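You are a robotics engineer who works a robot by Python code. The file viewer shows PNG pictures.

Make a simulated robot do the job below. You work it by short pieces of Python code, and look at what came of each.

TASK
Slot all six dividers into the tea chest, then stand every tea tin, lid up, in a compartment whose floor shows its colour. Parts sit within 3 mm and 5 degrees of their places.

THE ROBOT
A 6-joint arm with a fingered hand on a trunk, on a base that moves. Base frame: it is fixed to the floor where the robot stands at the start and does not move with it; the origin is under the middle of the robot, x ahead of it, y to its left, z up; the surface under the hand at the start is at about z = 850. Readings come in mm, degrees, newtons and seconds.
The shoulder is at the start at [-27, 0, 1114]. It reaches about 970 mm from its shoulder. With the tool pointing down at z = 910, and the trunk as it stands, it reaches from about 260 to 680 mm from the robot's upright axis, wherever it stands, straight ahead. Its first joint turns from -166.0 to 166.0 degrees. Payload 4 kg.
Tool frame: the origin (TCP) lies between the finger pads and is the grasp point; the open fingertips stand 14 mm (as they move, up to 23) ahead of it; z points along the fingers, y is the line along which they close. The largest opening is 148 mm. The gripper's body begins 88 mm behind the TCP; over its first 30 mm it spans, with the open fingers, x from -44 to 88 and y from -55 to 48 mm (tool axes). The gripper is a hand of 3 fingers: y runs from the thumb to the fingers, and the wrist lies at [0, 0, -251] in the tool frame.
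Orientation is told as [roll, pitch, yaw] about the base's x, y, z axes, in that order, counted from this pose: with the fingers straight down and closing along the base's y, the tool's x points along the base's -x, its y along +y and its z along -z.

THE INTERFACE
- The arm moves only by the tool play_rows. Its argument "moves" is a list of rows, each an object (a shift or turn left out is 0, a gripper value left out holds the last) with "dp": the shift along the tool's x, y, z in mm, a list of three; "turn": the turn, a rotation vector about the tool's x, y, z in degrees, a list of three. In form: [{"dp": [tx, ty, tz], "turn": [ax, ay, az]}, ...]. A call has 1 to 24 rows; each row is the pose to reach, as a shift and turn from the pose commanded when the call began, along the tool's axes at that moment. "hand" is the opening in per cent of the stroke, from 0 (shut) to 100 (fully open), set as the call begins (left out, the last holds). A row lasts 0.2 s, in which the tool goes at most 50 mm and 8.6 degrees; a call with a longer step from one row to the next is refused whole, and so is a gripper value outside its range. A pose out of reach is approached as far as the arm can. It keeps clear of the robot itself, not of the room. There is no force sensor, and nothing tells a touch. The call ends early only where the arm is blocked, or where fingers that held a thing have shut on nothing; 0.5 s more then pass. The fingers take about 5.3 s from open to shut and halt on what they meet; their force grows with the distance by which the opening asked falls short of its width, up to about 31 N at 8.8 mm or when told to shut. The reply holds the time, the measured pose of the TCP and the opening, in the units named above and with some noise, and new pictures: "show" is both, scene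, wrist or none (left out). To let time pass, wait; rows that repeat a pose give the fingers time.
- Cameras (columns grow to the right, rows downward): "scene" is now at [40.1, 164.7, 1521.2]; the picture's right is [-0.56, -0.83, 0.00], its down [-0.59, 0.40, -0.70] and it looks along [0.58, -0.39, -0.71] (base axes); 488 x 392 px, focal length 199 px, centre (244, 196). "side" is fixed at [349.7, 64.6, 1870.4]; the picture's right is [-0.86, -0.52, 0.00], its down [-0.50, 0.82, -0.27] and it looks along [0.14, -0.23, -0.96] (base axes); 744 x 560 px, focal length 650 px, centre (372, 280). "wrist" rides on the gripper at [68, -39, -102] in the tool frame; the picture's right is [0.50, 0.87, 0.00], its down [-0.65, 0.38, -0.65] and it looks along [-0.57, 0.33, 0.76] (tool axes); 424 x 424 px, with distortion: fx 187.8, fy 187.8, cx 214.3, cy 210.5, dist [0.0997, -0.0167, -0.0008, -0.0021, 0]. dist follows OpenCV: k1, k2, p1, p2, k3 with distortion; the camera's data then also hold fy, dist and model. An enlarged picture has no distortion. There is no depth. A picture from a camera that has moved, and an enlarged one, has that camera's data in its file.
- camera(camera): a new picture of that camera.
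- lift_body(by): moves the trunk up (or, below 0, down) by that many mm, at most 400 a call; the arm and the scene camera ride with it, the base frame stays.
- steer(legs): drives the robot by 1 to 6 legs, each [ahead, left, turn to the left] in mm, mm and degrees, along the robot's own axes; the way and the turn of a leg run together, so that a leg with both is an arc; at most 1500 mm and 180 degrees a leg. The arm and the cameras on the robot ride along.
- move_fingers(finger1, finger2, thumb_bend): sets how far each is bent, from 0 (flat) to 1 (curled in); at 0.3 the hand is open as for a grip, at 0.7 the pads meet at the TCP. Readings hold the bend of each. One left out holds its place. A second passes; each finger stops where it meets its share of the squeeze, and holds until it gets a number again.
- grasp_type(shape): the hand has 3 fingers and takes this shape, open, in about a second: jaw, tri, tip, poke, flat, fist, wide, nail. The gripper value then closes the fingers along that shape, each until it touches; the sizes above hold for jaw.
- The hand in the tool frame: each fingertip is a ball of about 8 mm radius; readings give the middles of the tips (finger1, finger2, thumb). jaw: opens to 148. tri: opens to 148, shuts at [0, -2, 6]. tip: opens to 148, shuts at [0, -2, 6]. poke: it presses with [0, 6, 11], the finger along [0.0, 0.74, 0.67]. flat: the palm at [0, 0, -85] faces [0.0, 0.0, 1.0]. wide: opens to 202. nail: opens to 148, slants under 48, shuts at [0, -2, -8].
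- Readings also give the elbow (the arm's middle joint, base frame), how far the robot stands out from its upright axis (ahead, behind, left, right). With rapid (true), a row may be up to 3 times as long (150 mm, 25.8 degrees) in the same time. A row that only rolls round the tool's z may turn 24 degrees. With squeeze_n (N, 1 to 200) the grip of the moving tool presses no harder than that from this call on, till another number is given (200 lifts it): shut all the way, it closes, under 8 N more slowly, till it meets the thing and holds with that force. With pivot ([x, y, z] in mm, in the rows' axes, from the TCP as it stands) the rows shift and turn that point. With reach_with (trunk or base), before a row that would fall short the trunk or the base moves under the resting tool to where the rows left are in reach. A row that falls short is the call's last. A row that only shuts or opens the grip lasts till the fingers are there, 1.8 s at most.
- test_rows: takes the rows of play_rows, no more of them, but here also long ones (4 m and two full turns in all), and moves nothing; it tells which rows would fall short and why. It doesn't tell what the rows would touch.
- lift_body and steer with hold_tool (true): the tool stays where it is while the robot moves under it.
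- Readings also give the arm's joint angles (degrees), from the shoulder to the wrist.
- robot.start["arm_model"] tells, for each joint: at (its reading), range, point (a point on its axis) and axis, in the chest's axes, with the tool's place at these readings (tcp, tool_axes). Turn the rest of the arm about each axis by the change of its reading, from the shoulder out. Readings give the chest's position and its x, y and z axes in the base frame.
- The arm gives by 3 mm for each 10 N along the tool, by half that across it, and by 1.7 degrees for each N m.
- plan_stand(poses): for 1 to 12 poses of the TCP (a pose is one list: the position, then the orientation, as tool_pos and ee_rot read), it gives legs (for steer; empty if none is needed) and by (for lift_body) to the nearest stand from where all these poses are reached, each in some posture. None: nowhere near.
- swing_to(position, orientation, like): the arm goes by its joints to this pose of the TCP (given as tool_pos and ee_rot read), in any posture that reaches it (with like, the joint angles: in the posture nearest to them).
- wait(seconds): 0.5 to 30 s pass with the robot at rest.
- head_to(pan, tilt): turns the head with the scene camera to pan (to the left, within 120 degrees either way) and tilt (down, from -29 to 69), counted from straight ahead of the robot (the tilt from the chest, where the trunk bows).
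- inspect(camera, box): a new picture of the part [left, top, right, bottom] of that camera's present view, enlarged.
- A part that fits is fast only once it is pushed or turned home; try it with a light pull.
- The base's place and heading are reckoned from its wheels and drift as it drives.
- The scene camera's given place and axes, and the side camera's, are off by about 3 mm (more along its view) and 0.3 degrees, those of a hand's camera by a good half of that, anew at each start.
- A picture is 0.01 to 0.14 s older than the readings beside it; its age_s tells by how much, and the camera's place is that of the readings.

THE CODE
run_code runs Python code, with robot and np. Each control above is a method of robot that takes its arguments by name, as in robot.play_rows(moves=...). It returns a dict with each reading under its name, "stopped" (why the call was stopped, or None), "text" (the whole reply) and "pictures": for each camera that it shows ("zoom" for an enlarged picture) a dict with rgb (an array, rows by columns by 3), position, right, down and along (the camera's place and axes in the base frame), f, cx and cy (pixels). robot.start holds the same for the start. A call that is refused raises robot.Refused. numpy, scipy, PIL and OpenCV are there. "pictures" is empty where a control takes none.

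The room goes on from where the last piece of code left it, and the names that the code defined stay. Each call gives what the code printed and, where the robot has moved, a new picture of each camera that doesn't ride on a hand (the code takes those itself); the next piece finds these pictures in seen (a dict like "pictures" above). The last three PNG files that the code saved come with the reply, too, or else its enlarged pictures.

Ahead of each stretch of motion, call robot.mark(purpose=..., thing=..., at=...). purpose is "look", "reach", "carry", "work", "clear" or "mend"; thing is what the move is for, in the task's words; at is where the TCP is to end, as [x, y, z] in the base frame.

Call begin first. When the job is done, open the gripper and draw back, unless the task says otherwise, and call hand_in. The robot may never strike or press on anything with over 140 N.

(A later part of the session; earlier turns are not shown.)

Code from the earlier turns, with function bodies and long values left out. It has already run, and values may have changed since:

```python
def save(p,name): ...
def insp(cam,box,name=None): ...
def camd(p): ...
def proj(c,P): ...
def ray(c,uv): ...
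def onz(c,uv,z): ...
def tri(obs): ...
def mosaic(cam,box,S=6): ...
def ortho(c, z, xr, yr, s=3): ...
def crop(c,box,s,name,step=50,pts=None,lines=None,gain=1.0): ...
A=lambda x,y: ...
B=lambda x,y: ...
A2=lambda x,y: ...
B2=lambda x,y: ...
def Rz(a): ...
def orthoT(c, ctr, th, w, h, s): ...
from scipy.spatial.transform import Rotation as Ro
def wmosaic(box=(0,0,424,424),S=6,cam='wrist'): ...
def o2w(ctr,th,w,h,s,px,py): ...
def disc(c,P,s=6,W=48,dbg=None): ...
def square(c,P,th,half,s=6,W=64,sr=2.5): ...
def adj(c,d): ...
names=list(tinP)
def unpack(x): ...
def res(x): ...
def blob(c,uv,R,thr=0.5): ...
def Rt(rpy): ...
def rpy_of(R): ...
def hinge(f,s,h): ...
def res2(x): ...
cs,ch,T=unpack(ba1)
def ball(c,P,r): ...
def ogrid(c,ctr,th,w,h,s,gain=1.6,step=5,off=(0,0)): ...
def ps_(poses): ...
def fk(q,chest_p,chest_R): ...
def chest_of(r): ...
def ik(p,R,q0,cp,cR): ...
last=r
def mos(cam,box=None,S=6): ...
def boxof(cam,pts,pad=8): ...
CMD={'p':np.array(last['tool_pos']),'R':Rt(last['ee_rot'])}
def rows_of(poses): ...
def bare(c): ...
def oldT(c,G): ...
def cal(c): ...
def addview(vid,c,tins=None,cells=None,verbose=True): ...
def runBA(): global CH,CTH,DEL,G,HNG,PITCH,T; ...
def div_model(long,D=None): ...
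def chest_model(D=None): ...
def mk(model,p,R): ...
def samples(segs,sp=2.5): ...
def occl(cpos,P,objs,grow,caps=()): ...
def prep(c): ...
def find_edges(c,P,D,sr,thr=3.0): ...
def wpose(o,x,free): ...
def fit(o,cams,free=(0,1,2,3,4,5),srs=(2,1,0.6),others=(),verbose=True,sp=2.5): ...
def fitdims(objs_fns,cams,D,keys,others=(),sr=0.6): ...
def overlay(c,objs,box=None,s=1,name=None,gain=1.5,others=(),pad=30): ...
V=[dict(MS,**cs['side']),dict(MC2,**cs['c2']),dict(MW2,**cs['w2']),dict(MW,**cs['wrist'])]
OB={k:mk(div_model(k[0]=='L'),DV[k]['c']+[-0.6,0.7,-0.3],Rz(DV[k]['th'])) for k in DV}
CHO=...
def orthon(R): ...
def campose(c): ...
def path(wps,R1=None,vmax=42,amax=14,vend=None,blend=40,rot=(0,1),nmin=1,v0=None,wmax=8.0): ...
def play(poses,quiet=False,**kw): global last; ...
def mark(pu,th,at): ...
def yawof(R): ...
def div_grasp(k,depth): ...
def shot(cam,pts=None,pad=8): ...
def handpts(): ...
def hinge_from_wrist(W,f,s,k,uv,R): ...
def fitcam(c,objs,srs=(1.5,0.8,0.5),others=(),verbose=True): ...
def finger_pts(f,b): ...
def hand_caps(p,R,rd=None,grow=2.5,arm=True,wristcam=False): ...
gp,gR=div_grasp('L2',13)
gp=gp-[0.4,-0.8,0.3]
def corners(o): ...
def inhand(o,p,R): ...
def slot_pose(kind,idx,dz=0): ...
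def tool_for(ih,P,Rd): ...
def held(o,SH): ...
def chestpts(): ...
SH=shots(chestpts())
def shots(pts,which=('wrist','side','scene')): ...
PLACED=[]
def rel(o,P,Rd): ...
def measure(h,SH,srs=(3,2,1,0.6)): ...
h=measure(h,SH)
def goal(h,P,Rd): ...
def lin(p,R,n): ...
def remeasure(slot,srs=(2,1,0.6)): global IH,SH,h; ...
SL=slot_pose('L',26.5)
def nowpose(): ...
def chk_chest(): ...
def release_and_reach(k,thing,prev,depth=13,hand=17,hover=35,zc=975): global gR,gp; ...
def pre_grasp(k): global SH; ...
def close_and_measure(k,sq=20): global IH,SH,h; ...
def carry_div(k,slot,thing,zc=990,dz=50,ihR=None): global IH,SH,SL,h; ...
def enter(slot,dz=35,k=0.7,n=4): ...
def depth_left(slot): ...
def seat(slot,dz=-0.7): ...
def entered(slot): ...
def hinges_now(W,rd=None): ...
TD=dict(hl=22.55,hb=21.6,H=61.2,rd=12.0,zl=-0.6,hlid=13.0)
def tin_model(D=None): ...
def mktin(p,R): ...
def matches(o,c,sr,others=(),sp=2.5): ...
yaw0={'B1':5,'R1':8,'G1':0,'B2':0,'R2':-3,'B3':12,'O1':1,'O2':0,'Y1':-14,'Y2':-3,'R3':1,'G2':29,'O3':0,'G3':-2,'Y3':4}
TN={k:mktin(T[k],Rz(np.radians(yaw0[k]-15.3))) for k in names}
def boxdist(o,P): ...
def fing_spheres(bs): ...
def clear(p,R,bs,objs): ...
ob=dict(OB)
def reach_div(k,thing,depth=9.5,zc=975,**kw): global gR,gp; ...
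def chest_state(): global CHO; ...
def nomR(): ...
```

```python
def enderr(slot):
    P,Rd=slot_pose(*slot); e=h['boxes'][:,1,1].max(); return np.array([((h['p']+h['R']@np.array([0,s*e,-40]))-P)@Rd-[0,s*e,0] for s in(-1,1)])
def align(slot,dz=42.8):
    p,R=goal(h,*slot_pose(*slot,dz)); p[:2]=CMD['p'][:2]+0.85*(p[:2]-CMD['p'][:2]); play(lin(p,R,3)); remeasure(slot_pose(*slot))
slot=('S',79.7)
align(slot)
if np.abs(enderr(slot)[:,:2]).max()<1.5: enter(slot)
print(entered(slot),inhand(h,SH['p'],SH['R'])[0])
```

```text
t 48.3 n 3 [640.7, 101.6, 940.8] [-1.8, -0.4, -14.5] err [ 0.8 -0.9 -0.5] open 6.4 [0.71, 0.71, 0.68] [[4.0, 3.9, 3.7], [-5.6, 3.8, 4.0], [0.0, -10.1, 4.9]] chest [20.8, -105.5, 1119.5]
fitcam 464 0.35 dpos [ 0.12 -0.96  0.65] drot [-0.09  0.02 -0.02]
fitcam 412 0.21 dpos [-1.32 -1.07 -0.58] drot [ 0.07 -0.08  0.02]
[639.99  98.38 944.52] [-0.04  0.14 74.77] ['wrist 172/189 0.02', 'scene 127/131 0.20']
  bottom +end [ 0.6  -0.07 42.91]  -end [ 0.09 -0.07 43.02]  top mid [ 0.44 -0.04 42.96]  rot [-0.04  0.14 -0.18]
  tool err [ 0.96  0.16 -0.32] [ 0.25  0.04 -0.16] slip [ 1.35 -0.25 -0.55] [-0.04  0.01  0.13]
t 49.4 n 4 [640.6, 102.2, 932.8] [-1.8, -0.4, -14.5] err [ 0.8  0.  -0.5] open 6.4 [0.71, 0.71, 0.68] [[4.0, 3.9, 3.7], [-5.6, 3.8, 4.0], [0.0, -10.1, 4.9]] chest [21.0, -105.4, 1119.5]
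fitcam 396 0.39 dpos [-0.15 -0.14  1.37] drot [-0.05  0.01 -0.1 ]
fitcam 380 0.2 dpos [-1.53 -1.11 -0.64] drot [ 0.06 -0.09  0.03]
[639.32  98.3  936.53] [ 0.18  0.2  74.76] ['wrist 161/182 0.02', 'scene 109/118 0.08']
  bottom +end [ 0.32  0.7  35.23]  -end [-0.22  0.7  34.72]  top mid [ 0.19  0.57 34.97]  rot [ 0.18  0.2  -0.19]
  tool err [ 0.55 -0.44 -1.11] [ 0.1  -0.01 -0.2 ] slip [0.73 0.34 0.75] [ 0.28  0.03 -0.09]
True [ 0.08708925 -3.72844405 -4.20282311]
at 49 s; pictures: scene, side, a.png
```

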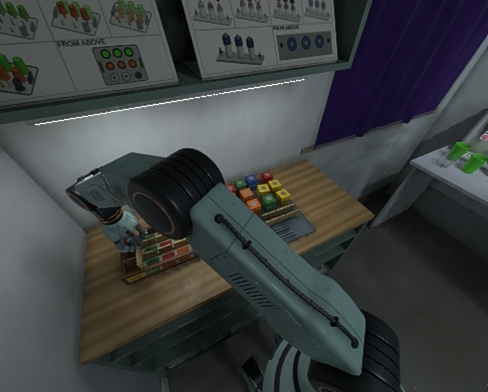

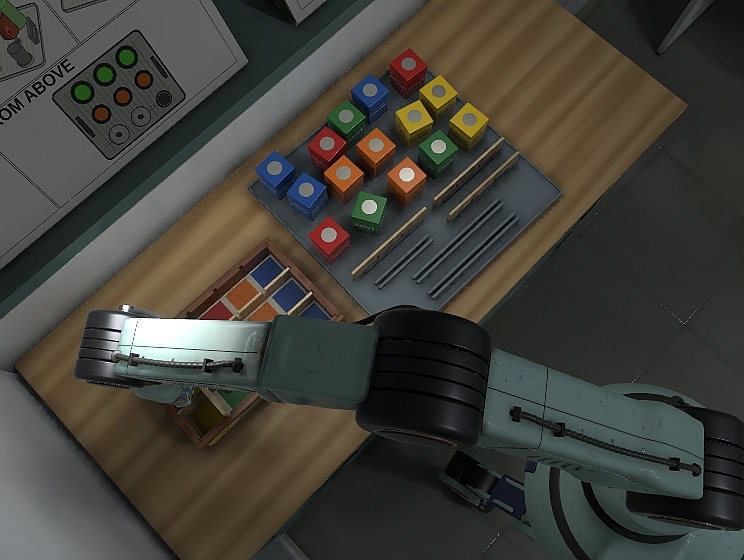

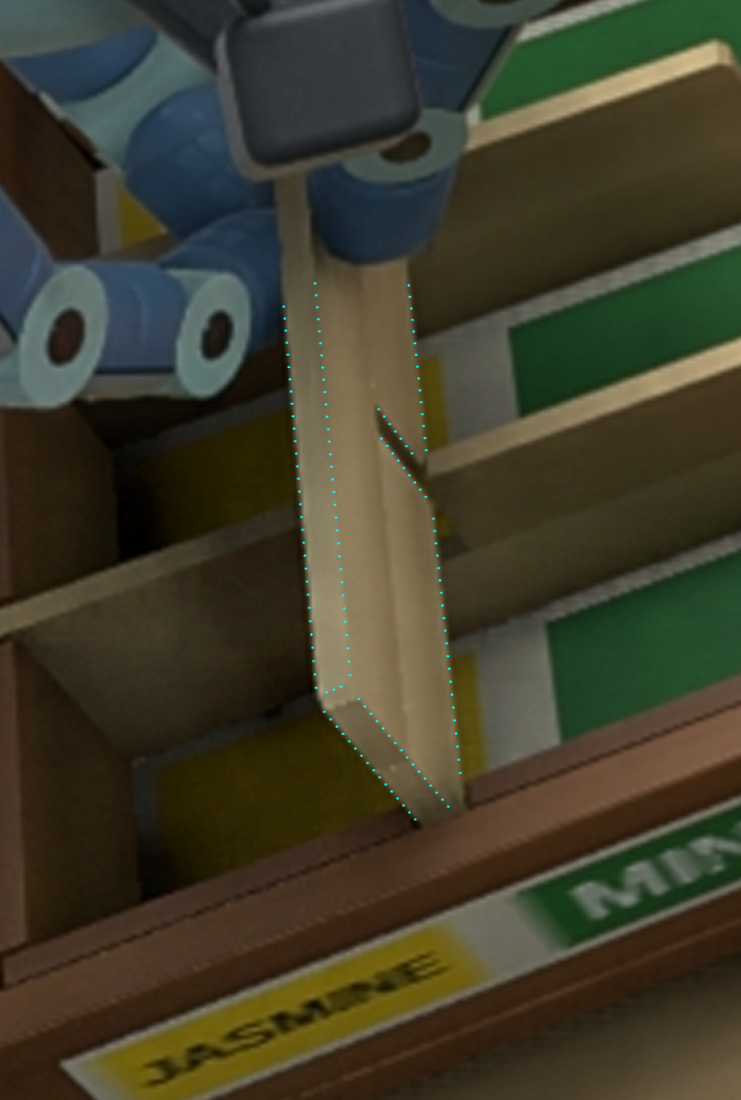

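```python
def seat(slot,dz=-0.7,vmax=6):
    p,R=goal(h,*slot_pose(*slot,dz)); p[:2]=CMD['p'][:2]+0.7*(p[:2]-CMD['p'][:2]); R=Ro.from_rotvec(0.7*Ro.from_matrix(R@CMD['R'].T).as_rotvec()).as_matrix()@CMD['R']
    play(path([p],R,vmax=vmax,amax=4)); remeasure(slot_pose(*slot))
seat(slot,2.5,5)
overlay(SH['wristf'],[h]+PLACED,s=1000,name='b.png',others=[CHO]);
```

```text
t 51.3 n 8 [640.6, 101.4, 899.0] [-1.9, -0.4, -14.0] err [ 0.5 -0.6 -1.9] open 6.4 [0.71, 0.71, 0.68] [[4.0, 3.9, 3.7], [-5.6, 3.8, 4.0], [0.0, -10.1, 4.9]] chest [20.8, -105.4, 1119.5]
fitcam 328 0.38 dpos [-0.85 -0.62  0.64] drot [ 0.   -0.13 -0.08]
fitcam 300 0.2 dpos [-1.51 -0.58 -0.49] drot [ 0.02 -0.08  0.02]
[639.41  98.2  903.21] [-0.26  0.24 75.11] ['wrist 130/137 0.02', 'scene 62/63 0.04']
  bottom +end [-0.27  0.29  1.29]  -end [0.17 0.29 2.01]  top mid [0.12 0.47 1.65]  rot [-0.26  0.24  0.16]
  tool err [ 0.75 -0.05 -1.28] [-0.05  0.31  0.15] slip [-0.38  0.43 -0.7 ] [-0.58 -0.05 -0.14]
at 51 s; pictures: scene, side, a.png, b.png
```

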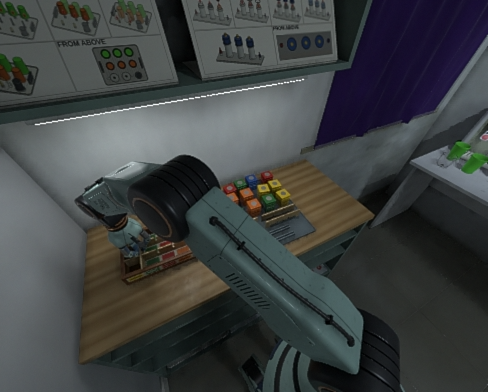

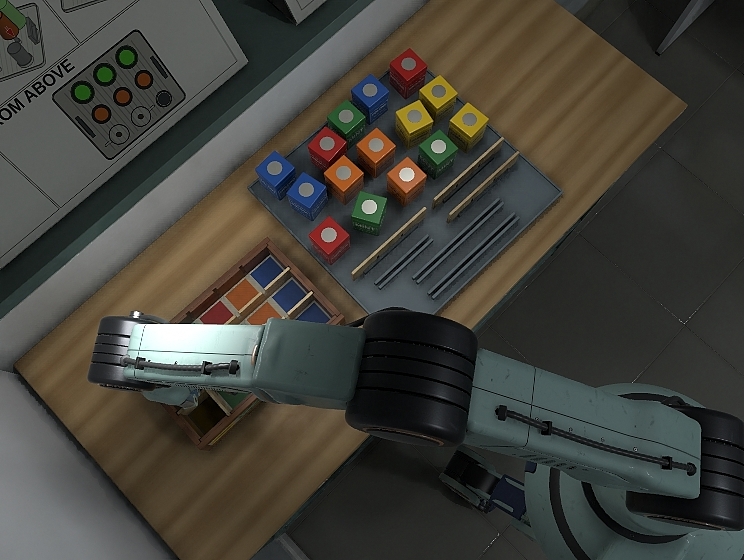

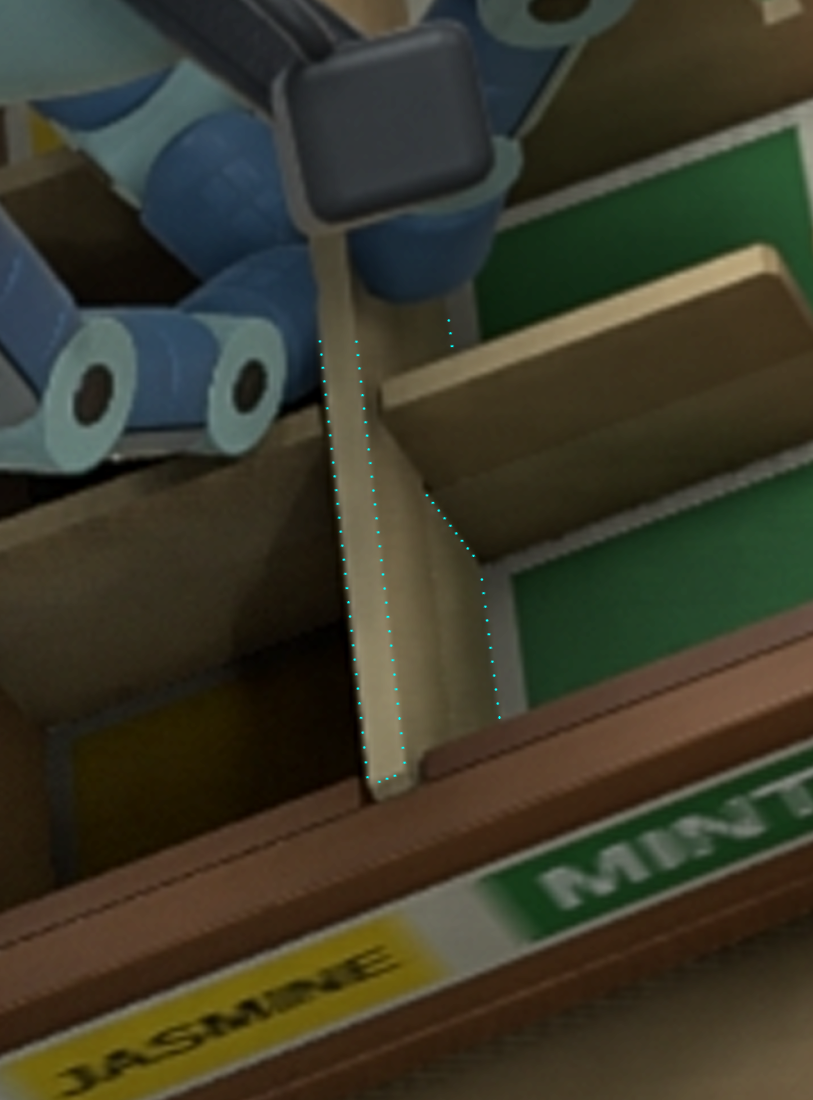

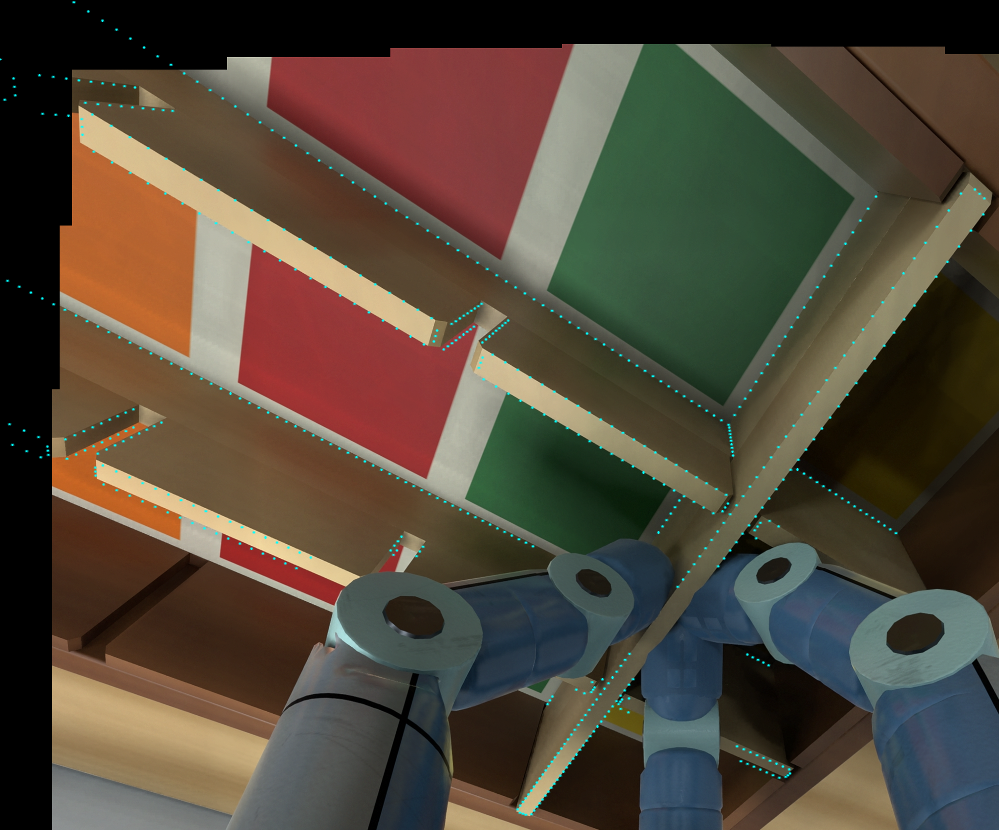

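```python
mark('clear','short divider',CMD['p']+[0,0,50])
def fingers(**kw):
    global last
    r=robot.move_fingers(**{k:float(v) for k,v in kw.items()}); last=r; print('t',r['t'],r['tool_pos'],'open',r['opening'],r['bend'],r['fingertips'],r['stopped']); return r
r=fingers(thumb_bend=0.625); print(r['text'])
remeasure(SL)
```

```text
t 52.6 [641.4, 103.9, 899.1] open 4.5 [0.73, 0.73, 0.61] [[4.0, -5.2, 2.0], [-5.7, -3.4, 0.5], [0.5, -22.5, 5.0]] None
t: 52.6
tool_pos: [641.4, 103.9, 899.1]
ee_rot: [-1.8, -0.5, -13.9]
opening: 4.5
shape: fingers
bend: [0.73, 0.73, 0.61]
fingertips: [[4.0, -5.2, 2.0], [-5.7, -3.4, 0.5], [0.5, -22.5, 5.0]]
joint angles: [-26.6, 45.5, 0.0, 70.8, -6.3, 57.2, -52.0]
elbow: [354.3, -7.7, 1310.0]
trunk travel left (down, up): [-265.0, 52.0]
robot x, y, heading: [79.6, -108.5, -5.7]
stands out: [596.0, 285.0, 361.0, 260.0]
chest position: [20.9, -105.1, 1119.5]
chest axes: [[0.9847, -0.1004, -0.1425], [0.1014, 0.9948, -0.0003], [0.1418, -0.0141, 0.9898]]
head pan, tilt: [-34.0, 45.3]
fitcam 192 0.48 dpos [1.22 2.64 0.42] drot [-0.09  0.04 -0.2 ]
fitcam 193 0.2 dpos [-1.59 -1.04 -0.05] drot [ 0.14 -0.09  0.05]
[629.27 104.8  889.98] [-16.92  -5.04  72.8 ] ['wrist 50/111 0.04', 'scene 12/41 0.14']
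  bottom +end [ 11.73  -3.42 -33.1 ]  -end [ 1.82  3.83 13.69]  top mid [  3.86  11.97 -11.58]  rot [-17.    -4.68  -2.88]
  tool err [ 0.27  2.4  -1.02] [0.04 0.06 0.22] slip [  1.51  10.4  -13.48] [-16.53  -4.72  -3.14]
at 53 s; pictures: scene, side, a.png
```

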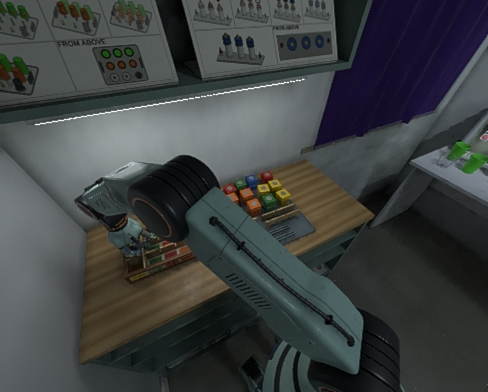

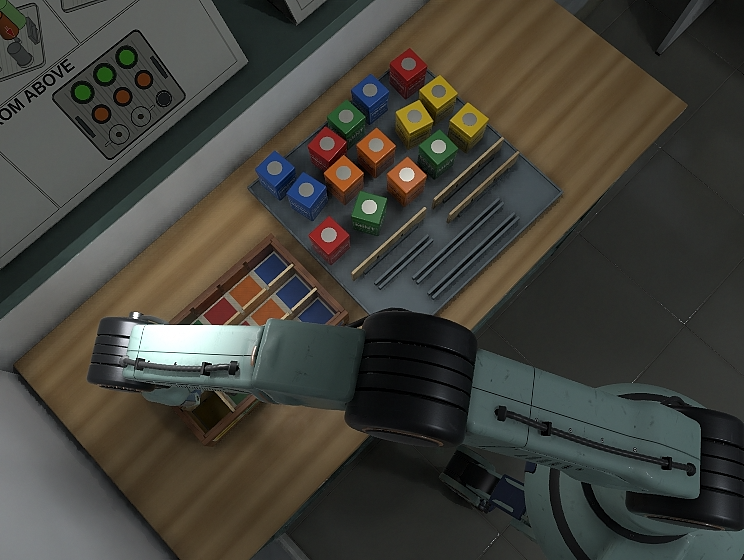

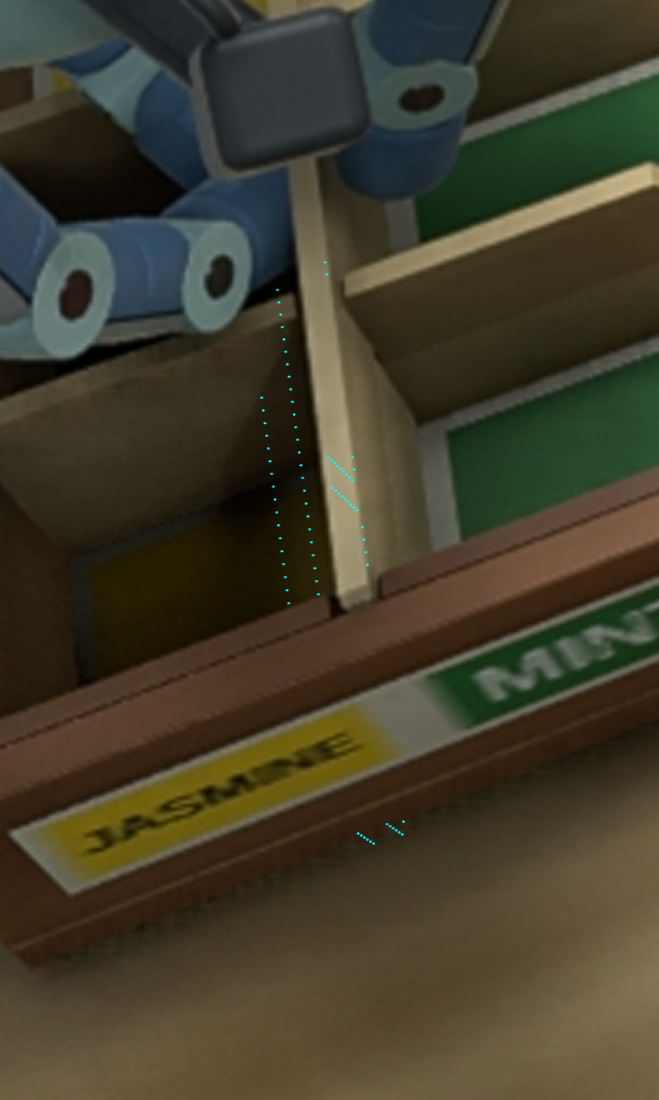

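```python
def move_chest(new):
    global CHO
    D=new['R']@CHO['R'].T
    for i,o in enumerate(PLACED): PLACED[i]=dict(o,p=new['p']+D@(o['p']-CHO['p']),R=D@o['R'])
    CHO=new
def find_chest(cams,others=(),rng=((-3,0,3),(-9,-6,-3,0,3))):
    best=None
    for dx in rng[0]:
        for dy in rng[1]:
            d=CHO['R']@np.array([dx,dy,0.]); ot=[dict(o,p=o['p']+d) for o in list(PLACED)+list(others)]
            c=fit(dict(CHO,p=CHO['p']+d),cams,free=(0,1,5),others=ot,srs=(2.5,1,0.6),verbose=False)
            sc=0
            for cm in cams:
                m=matches(c,cm,0.6,ot)
                if m: sc+=(np.abs(((proj(cm,m['Pl']@c['R'].T+c['p'])-m['e'])*m['n']).sum(1)/m['ppm'])<0.2).sum()
            if best is None or sc>best[0]: best=(sc,c)
    c=best[1]; print('chest moved',best[0],((c['p']-CHO['p'])@CHO['R']).round(2),round(yawof(c['R'])-yawof(CHO['R']),3),c['info']); return c
CH_START=dict(CHO)
h=dict(OB['S2'],p=slot_pose(*slot,1)[0],R=slot_pose(*slot)[1])
move_chest(find_chest([SH['side']],[h]))
SL=slot_pose(*slot); h=dict(OB['S2'],p=slot_pose(*slot,1.5)[0],R=SL[1])
h=measure(h,SH,(2,1,0.6)); rel(h,*SL); print(inhand(h,SH['p'],SH['R'])[0], hinges_now(SH['wrist']))
overlay(SH['wristf'],[h,CHO]+PLACED,s=1000,name='b.png');
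```

```text
chest moved 239 [ 0.1 -8.1  0. ] 0.044 ['side 239/239 0.03']
fitcam 313 0.44 dpos [ 0.22 -1.66  0.53] drot [-0.03  0.07 -0.15]
fitcam 273 0.18 dpos [-1.47 -1.27 -0.77] drot [ 0.07 -0.1   0.05]
[637.1   89.52 904.59] [-0.55 -1.49 74.95] ['wrist 150/151 0.02', 'scene 60/60 0.06']
  bottom +end [0.37 0.1  2.27]  -end [0.18 0.11 3.82]  top mid [-0.76  0.49  3.03]  rot [-0.55 -1.49 -0.06]
[ -0.38103712 -15.34279214  -4.27634448] {('th', 0): (array([ 54.40851803, -41.80105849]), np.int64(8326)), ('th', 1): (array([ 34.81586706, -14.56215097]), np.int64(2781)), ('f1', 0): (array([ 49.67553835, -33.7377322 ]), np.int64(12319)), ('f1', 1): (array([17.86661582, -2.37381093]), np.int64(2588))}
at 53 s; pictures: b.png
```

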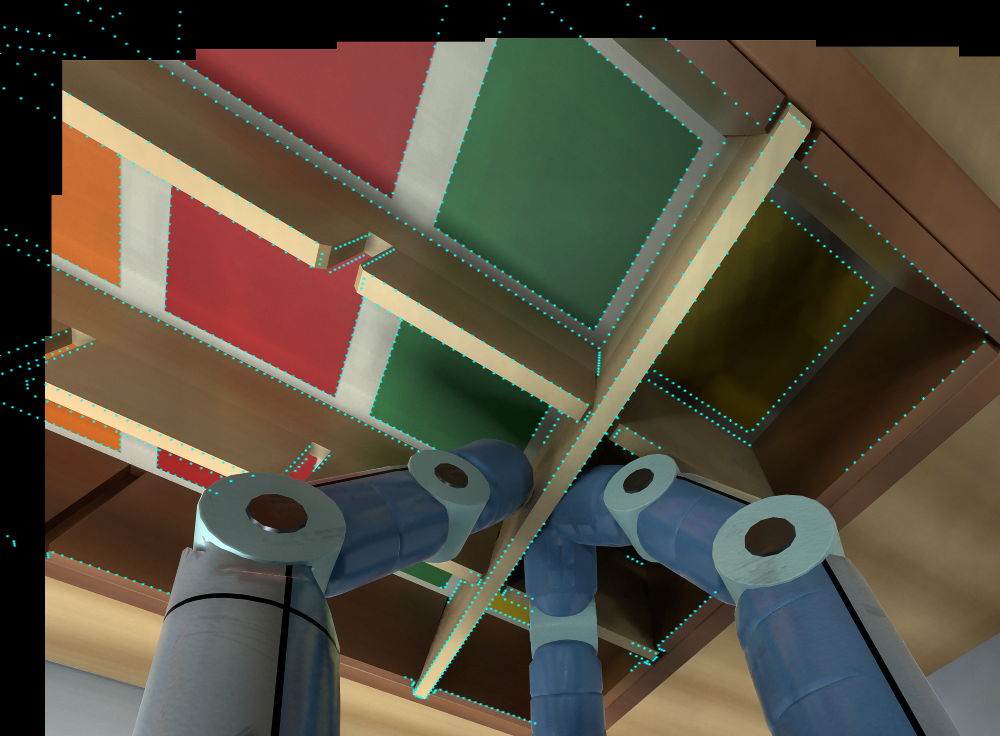

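```python
r=fingers(finger1=0.705,finger2=0.705,thumb_bend=0.615)
def look_slot(slot,key,dz=0.5):
    global SH,h
    SH=shots(chestpts()); P,Rd=slot_pose(*slot,dz); h=measure(dict(OB[key],p=P,R=Rd),SH,(3,2,1,0.6)); rel(h,*slot_pose(*slot)); print('in hand',inhand(h,SH['p'],SH['R'])[0].round(1)); chk_chest()
    overlay(SH['wristf'],[h,CHO]+PLACED,s=900,name='b.png')
look_slot(slot,'S2')
```

```text
t 53.9 [640.8, 102.7, 900.1] open 15.7 [0.7, 0.7, 0.61] [[6.7, 5.2, 5.8], [-7.7, 3.1, 5.4], [0.1, -25.2, 6.1]] None
fitcam 324 0.44 dpos [ 0.24 -1.22  1.2 ] drot [-0.07  0.09 -0.13]
fitcam 276 0.17 dpos [-1.43 -0.62 -0.53] drot [ 0.04 -0.09  0.01]
[638.21  89.72 900.41] [ 0.07  0.01 74.98] ['wrist 141/143 0.01', 'scene 55/55 0.07']
  bottom +end [-0.26 -0.48 -1.06]  -end [-0.31 -0.48 -1.25]  top mid [-0.28 -0.53 -1.15]  rot [ 0.07  0.01 -0.02]
in hand [ -1.3 -13.2  -0.1]
chest moved [-0.01 -0.    0.  ] 0.004 ['side 238/238 0.03']
at 54 s; pictures: scene, side, b.png
```

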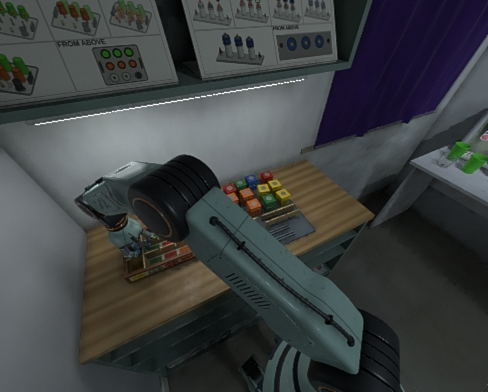

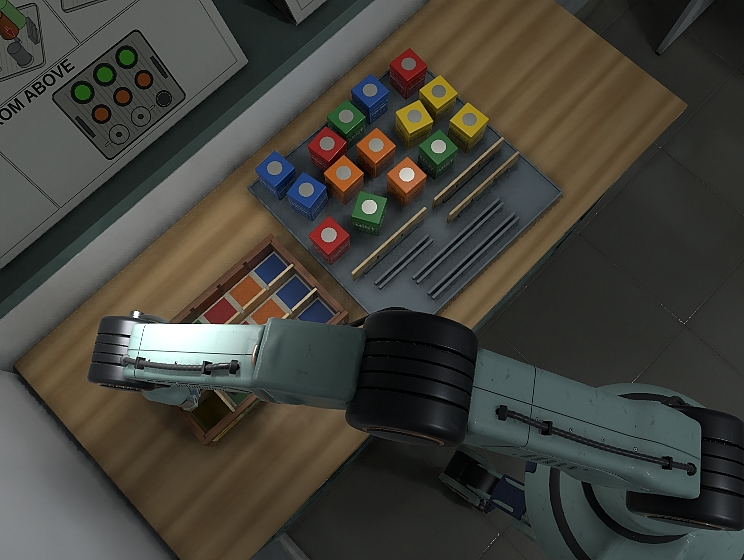

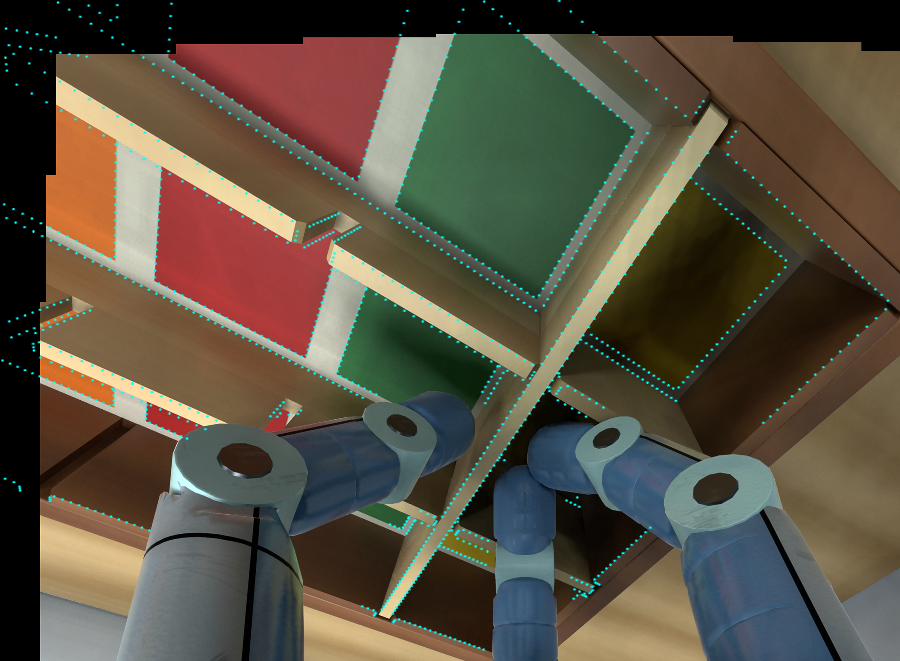

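```python
PLACED.append(h); del OB['S2']
def reach_hover(k,thing,depth=9.5,zc=975,hover=50,g=None,**kw):
    global gp,gR
    gp,gR=g or div_grasp(k,depth); mark('reach',thing,gp); p0=CMD['p'].copy(); hv=gp-gR[:,2]*hover
    play(path([[p0[0],p0[1],zc],[hv[0],hv[1],zc],hv],gR,blend=[(45,60),(60,45)],rot=(0.12,0.92),vmax=42,amax=11),**kw)
reach_hover('S1','short divider'); err=pre_grasp('S1'); s_=chest_state()
play(path([gp-0.5*err-0.5*np.array([0.4,-0.7,0.4])],gR,vmax=9,amax=5),hand=17); print(last['shape'])
err=pre_grasp('S1')
```

```text
t 57.6 n 17 [505.9, -237.8, 949.0] [-0.1, 0.0, -105.7] err [ 1.6 -2.2  1. ] open 13.9 [0.7, 0.7, 0.61] [[7.1, 2.6, 5.5], [-7.7, 3.1, 5.4], [0.1, -25.2, 6.1]] chest [21.0, -105.4, 1119.5]
fitcam 418 0.33 dpos [ 2.3  -0.97  0.38] drot [ 0.33  1.33 -0.05]
true err [ 1.57 -1.95  0.84] [ 0.43  1.43 -0.23]
chest moved [-0.02 -0.06  0.  ] 0.0 ['side 990/990 0.04']
   0 [26.45  0.01 40.08] [ 0.01 -0.1   0.15] ['side 365/368 0.02', 'scene 364/365 0.12']
   1 [-26.67   0.03  39.97] [ 0.   -0.02  0.  ] ['side 367/368 0.03', 'scene 361/365 0.10']
   2 [ 0.54 79.03 40.3 ] [-0.17 -0.07 89.97] ['side 162/162 0.02', 'scene 139/139 0.07']
t 59.5 n 8 [502.5, -233.5, 897.5] [-0.1, -0.1, -105.6] err [-0.8  0.8  0.1] open 25.6 [0.63, 0.64, 0.63] [[18.1, 9.9, 5.7], [-16.8, 10.5, 6.3], [0.0, -21.0, 6.2]] chest [20.7, -105.4, 1119.5]
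jaw
fitcam 200 0.31 dpos [-6.78  2.89 -2.09] drot [-1.57 -3.59 -0.27]
true err [0.59 0.15 0.31] [-1.53 -3.48 -0.41]
at 60 s; pictures: scene, side, a.png
```

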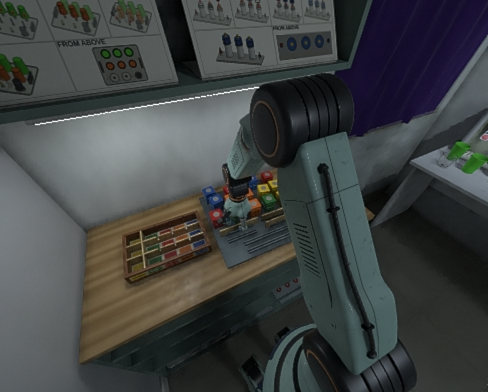

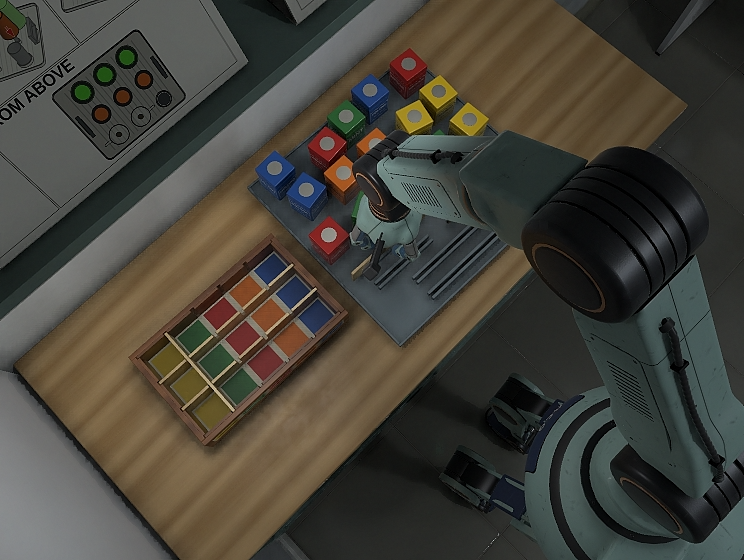

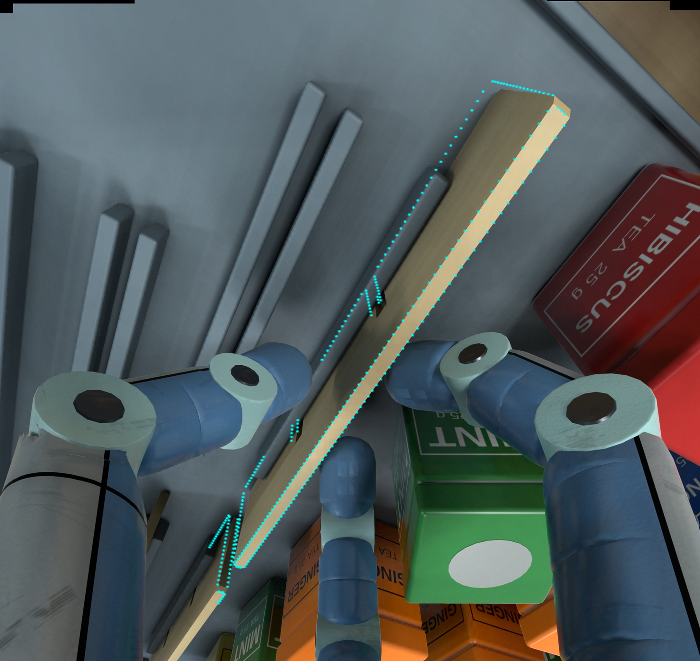

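```python
def pre_grasp(k=None,take=True):
    global SH
    if take: SH=shots(None,('wrist',))
    objs=list(OB.values())+list(TN.values()); Wf=fitcam(SH['wrist'],objs,srs=(2,1.2,0.6))
    D=orthon(Wf['R'].T@SH['wrist']['R']); pt=Wf['pos']+D@(SH['p']-SH['wrist']['pos']); Rr=D@SH['R']
    err=pt-CMD['p']; print('true err',err.round(2),Ro.from_matrix(Rr@CMD['R'].T).as_rotvec(degrees=True).round(2))
    overlay(Wf,objs,box=[400,100,2200,1800],s=700,name='a.png'); return err
err=pre_grasp(take=False)
close_and_measure('S1')
slot=('S',26.5)
carry_div('S1',slot,'short divider',ihR=nomR(),zc=985)
overlay(SH['wristf'],[h]+PLACED,s=800,name='b.png',others=[CHO]);
```

```text
fitcam 1062 0.71 dpos [-1.07  0.1   1.61] drot [-0.07  0.1  -0.08]
true err [ 0.24 -0.01  0.66] [-0.03  0.21 -0.22]
t 61.3 n 1 [502.6, -233.5, 897.7] [-0.1, -0.1, -105.6] err [-0.7  0.8  0.3] open 3.3 [0.71, 0.71, 0.68] [[4.9, 3.7, 3.3], [-4.5, 4.5, 5.8], [0.3, -10.0, 5.9]] chest [20.8, -105.4, 1119.5]
[ 501.06 -233.96  898.76] [ -0.08  -2.54 -15.58] ['wrist 164/190 0.02']
in hand [-0.76 -3.87 -2.12]
[624.2  42.6 949.3] [ -1.5  -0.  -15.3]
t 65.6 n 20 [623.7, 40.8, 948.2] [-1.5, -0.1, -15.3] err [-0.5 -1.8 -1.1] open 3.1 [0.71, 0.71, 0.68] [[4.9, 3.7, 3.3], [-4.5, 4.5, 5.8], [0.3, -10.0, 5.9]] chest [20.9, -105.4, 1119.5]
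fitcam 551 0.38 dpos [-0.3  -1.57  0.34] drot [-0.02  0.04 -0.07]
fitcam 637 0.2 dpos [-1.68 -0.76 -0.41] drot [ 0.04 -0.09  0.  ]
[623.83  37.45 951.38] [-0.1  -0.73 73.94] ['wrist 185/192 0.02', 'scene 123/133 0.09']
  bottom +end [ 0.75 -0.29 49.68]  -end [-2.21 -0.26 49.97]  top mid [-1.24 -0.19 49.82]  rot [-0.11 -0.73 -1.05]
  tool err [ 0.17  0.3  -0.48] [-0.   -0.11  0.07] slip [-1.57 -0.1   0.3 ] [ 0.08  0.43 -0.8 ]
at 66 s; pictures: scene, side, a.png, b.png
```

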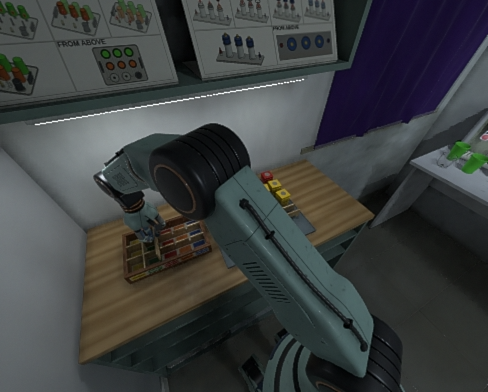

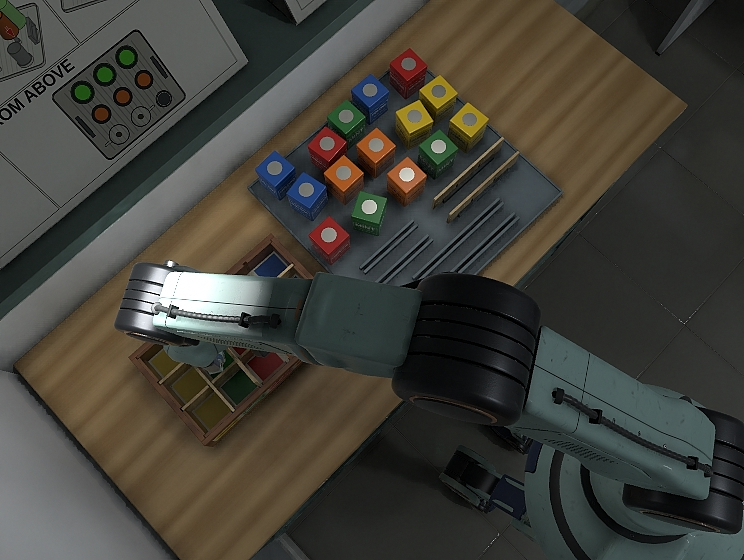

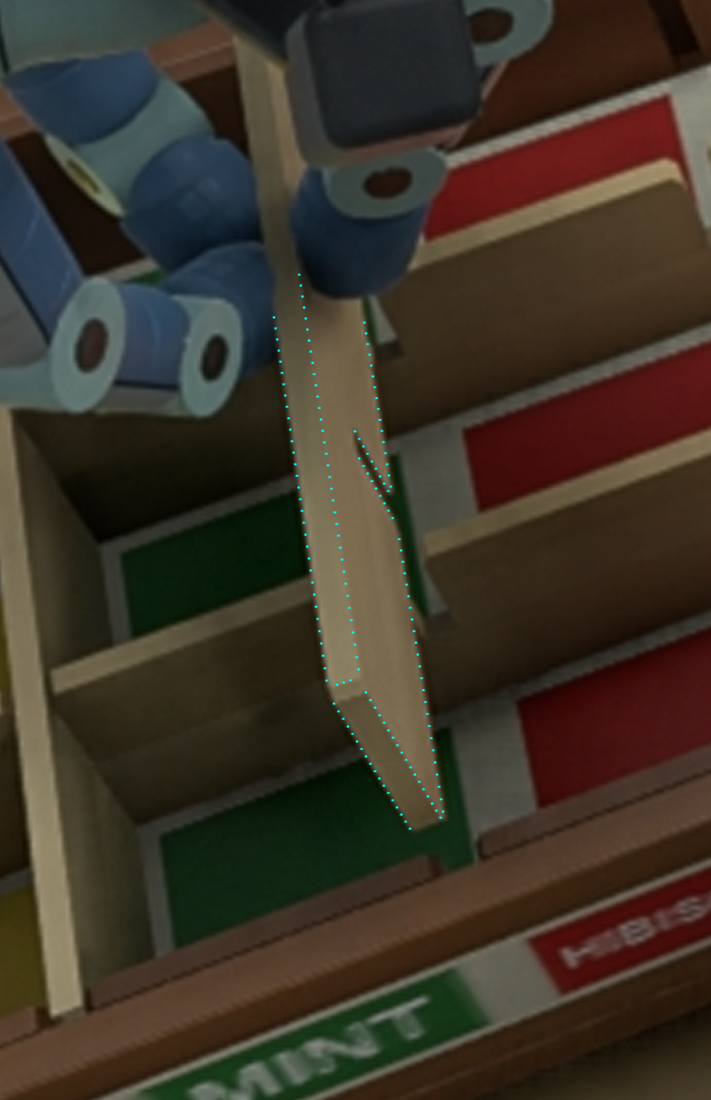

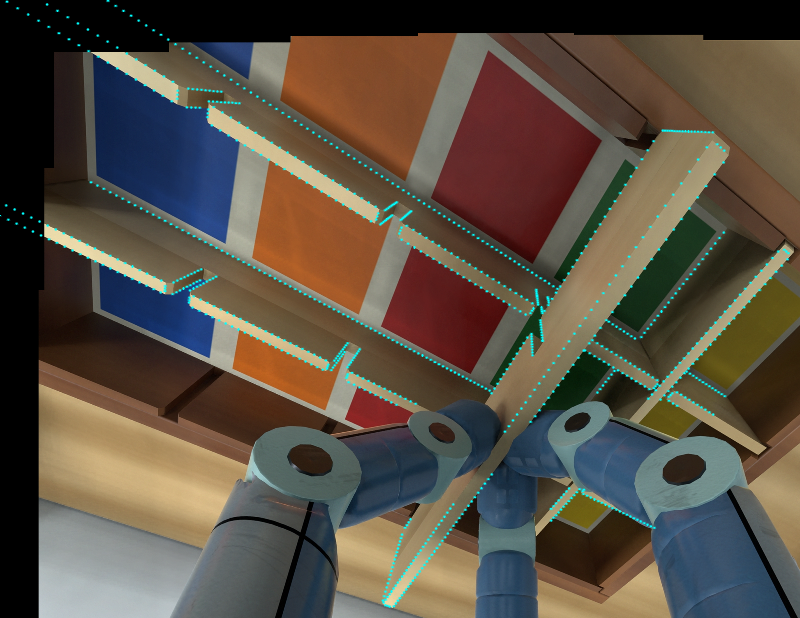

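```python
def insert_short(slot):
    if np.abs(enderr(slot)[:,:2]).max()>0.9: align(slot)
    if np.abs(enderr(slot)[:,:2]).max()<1.6: enter(slot,n=4 if depth_left(slot)<45 else 5)
    if entered(slot):
        zt=inhand(h,SH['p'],SH['R'])[0][2]; seat(slot,max(1.0,1.2-zt),5); return True
    return False
print(insert_short(slot))
overlay(SH['wristf'],[h]+PLACED,s=800,name='a.png',others=[CHO]);
```

```text
t 66.6 n 3 [624.4, 43.7, 941.6] [-2.2, 0.2, -14.3] err [ 0.1  0.1 -0.7] open 3.1 [0.71, 0.71, 0.68] [[4.9, 3.7, 3.3], [-4.5, 4.5, 5.8], [0.3, -10.0, 5.9]] chest [20.8, -105.4, 1119.5]
fitcam 538 0.39 dpos [-0.38 -1.45  0.49] drot [-0.    0.05 -0.11]
fitcam 612 0.2 dpos [-1.54 -0.69 -0.34] drot [ 0.04 -0.08  0.01]
[623.26  39.01 944.68] [ 0.23  0.02 74.77] ['wrist 182/192 0.02', 'scene 121/133 0.06']
  bottom +end [ 0.42  0.92 43.45]  -end [-0.2   0.92 42.79]  top mid [ 0.12  0.76 43.12]  rot [ 0.23  0.01 -0.22]
  tool err [-0.42  0.69 -0.25] [ 0.04  0.09 -0.1 ] slip [0.08 0.13 0.08] [ 0.03  0.   -0.06]
t 67.8 n 4 [624.4, 41.9, 934.4] [-2.3, 0.1, -14.1] err [-0.3 -1.5  0.3] open 3.1 [0.71, 0.71, 0.68] [[4.9, 3.7, 3.3], [-4.5, 4.5, 5.8], [0.3, -10.0, 5.9]] chest [20.8, -105.4, 1119.5]
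fitcam 515 0.38 dpos [-2.39 -0.89  0.57] drot [ 0.07  0.1  -0.05]
fitcam 596 0.19 dpos [-1.63 -0.73 -0.41] drot [ 0.04 -0.08  0.01]
[624.06  38.59 937.14] [-0.02  0.1  75.07] ['wrist 165/182 0.02', 'scene 116/126 0.05']
  bottom +end [-0.25 -0.14 35.56]  -end [-0.04 -0.13 35.61]  top mid [-0.08 -0.12 35.58]  rot [-0.02  0.1   0.07]
  tool err [ 2.   -0.27  0.24] [-0.19 -0.02 -0.02] slip [0.17 2.24 0.07] [ 0.07 -0.1   0.07]
t 69.6 n 8 [625.5, 42.3, 900.4] [-2.3, 0.1, -14.1] err [ 0.8 -1.2 -1.9] open 3.1 [0.71, 0.71, 0.68] [[4.9, 3.7, 3.3], [-4.5, 4.5, 5.8], [0.3, -10.0, 5.9]] chest [20.6, -105.3, 1119.5]
fitcam 397 0.39 dpos [-0.59 -1.27 -0.14] drot [-0.03  0.12 -0.24]
fitcam 514 0.22 dpos [-1.4  -0.39 -0.46] drot [ 0.02 -0.08 -0.01]
[624.63  38.4  904.65] [-0.1   0.31 74.91] ['wrist 130/139 0.02', 'scene 67/71 0.09']
  bottom +end [-0.21 -0.8   2.94]  -end [-0.45 -0.8   3.23]  top mid [-0.11 -0.73  3.08]  rot [-0.1   0.31 -0.08]
  tool err [0.91 0.16 0.39] [-0.16 -0.01  0.21] slip [-0.21 -1.83 -0.82] [-0.1   0.3  -0.34]
True
at 70 s; pictures: scene, side, a.png
```

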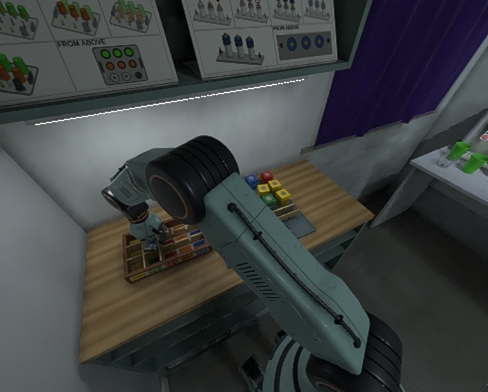

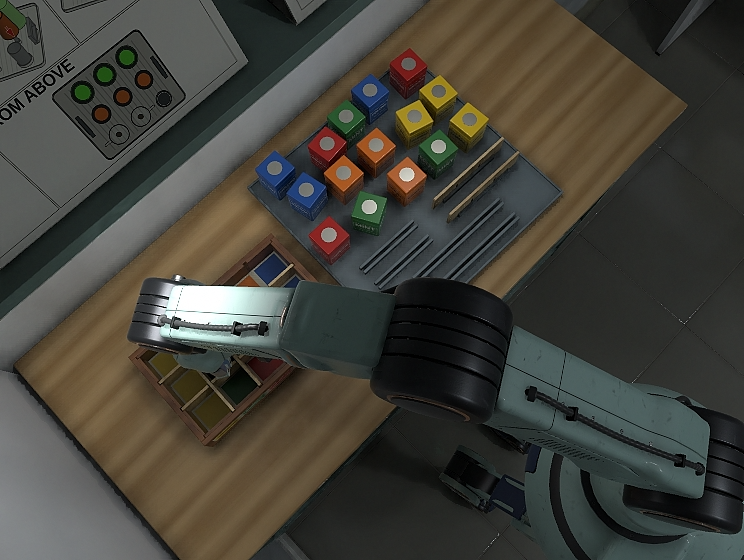

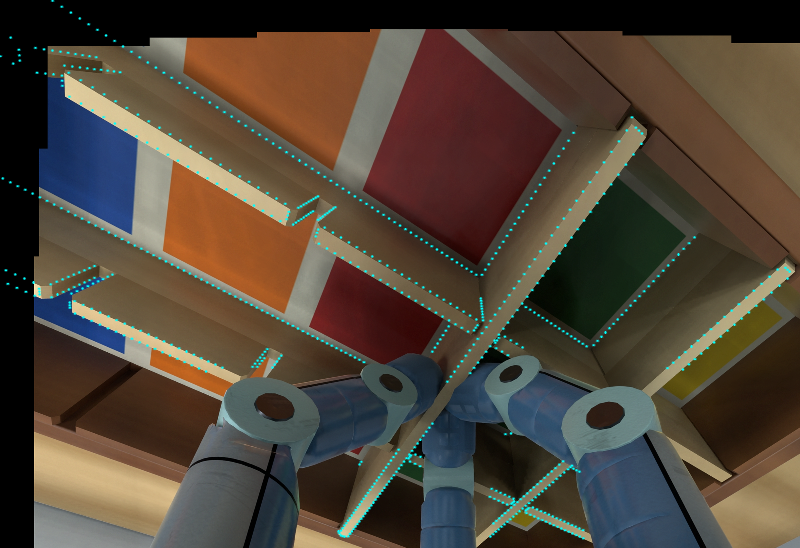

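```python
mark('clear','short divider',CMD['p']+[0,0,50])
r=fingers(finger1=0.69,finger2=0.69,thumb_bend=0.662)
look_slot(slot,'S1')
```

```text
t 70.9 [625.9, 42.9, 900.3] open 6.1 [0.69, 0.69, 0.66] [[9.5, 5.2, 6.6], [-9.1, 5.6, 5.5], [-0.3, -14.0, 5.0]] None
fitcam 402 0.39 dpos [-0.87 -1.08  1.45] drot [ 0.03 -0.   -0.04]
fitcam 510 0.2 dpos [-1.62 -0.32 -0.49] drot [ 0.02 -0.09 -0.01]
[623.56  38.11 905.46] [ 0.25  4.31 75.05] ['wrist 148/156 0.02', 'scene 72/73 0.07']
  bottom +end [-3.73  0.41  4.37]  -end [-3.62  0.41  3.66]  top mid [-0.67  0.24  3.9 ]  rot [0.25 4.31 0.05]
in hand [ 1.  -6.3 -4. ]
chest moved [0.02 0.01 0.  ] 0.014 ['side 214/214 0.04']
at 71 s; pictures: scene, side, b.png
```

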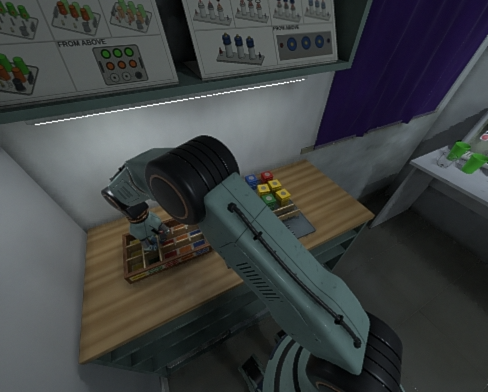

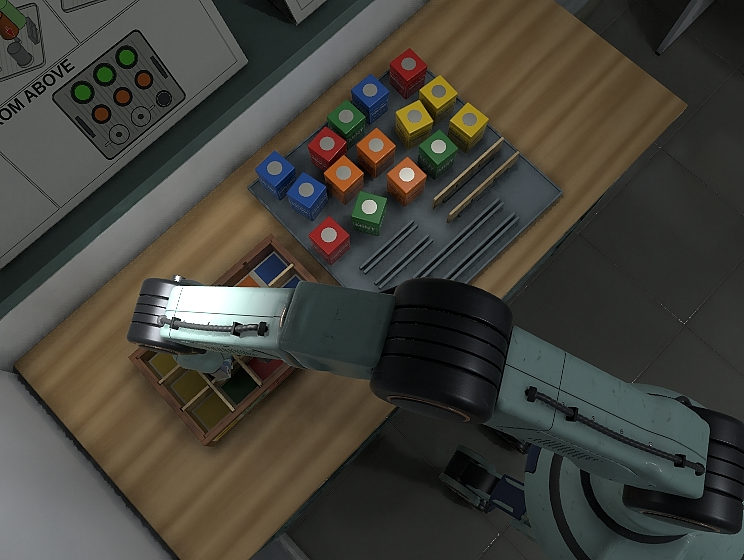

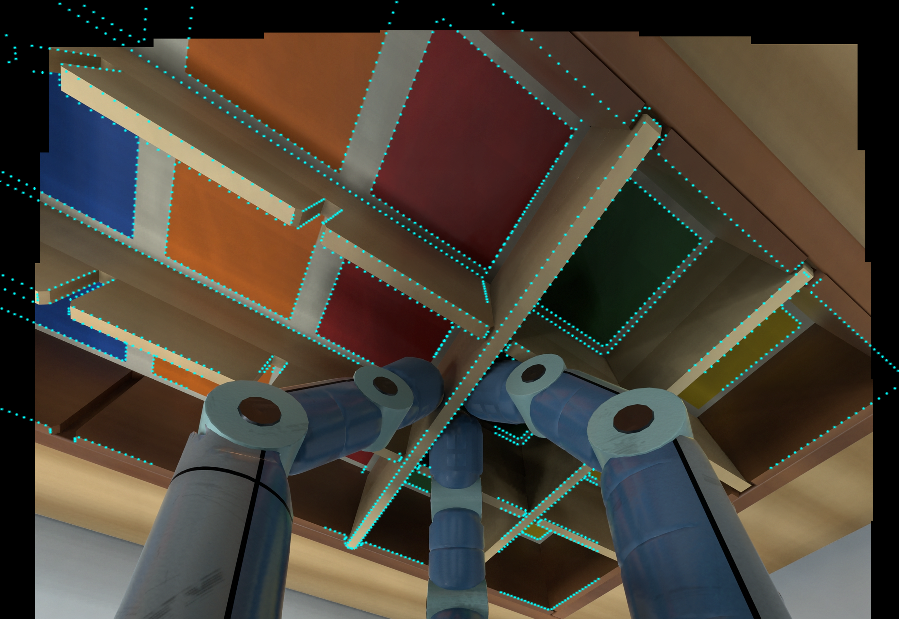

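```python
def score(o,cams,others,tol=0.15):
    s=0
    for cm in cams:
        m=matches(o,cm,0.5,others)
        if m: s+=np.exp(-0.5*(((proj(cm,m['Pl']@o['R'].T+o['p'])-m['e'])*m['n']).sum(1)/np.hypot(0.4,tol*m['ppm']))**2).sum()
    return s
def slot_fit(slot,key):
    cams=[SH[n] for n in('wristf','scenef')]; out=[]
    for dz in(-0.5,1,2.5,4):
        P,Rd=slot_pose(*slot,dz); o=fit(dict(OB[key],p=P,R=Rd),cams,free=(0,1,2,5),others=[CHO]+PLACED,srs=(1,0.6,0.5),verbose=False); out.append((score(o,cams,[CHO]+PLACED),dz,o))
    for s,dz,o in out: print('  ',round(s),dz,((o['p']-slot_pose(*slot)[0])@Rd).round(2))
    return max(out,key=lambda t:t[0])[2]
h=slot_fit(slot,'S1')
overlay(SH['wristf'],[h],s=1000,name='a.png',others=[CHO]+PLACED,pad=80); overlay(SH['scenef'],[h],s=700,name='b.png',others=[CHO]+PLACED,pad=60);
```

```text
196 -0.5 [-0.35  1.24  2.81]
   211 1 [-0.41 -0.47  3.03]
   205 2.5 [-0.56  0.33  3.55]
   204 4 [-0.56  0.33  3.54]
at 71 s; pictures: a.png, b.png
```

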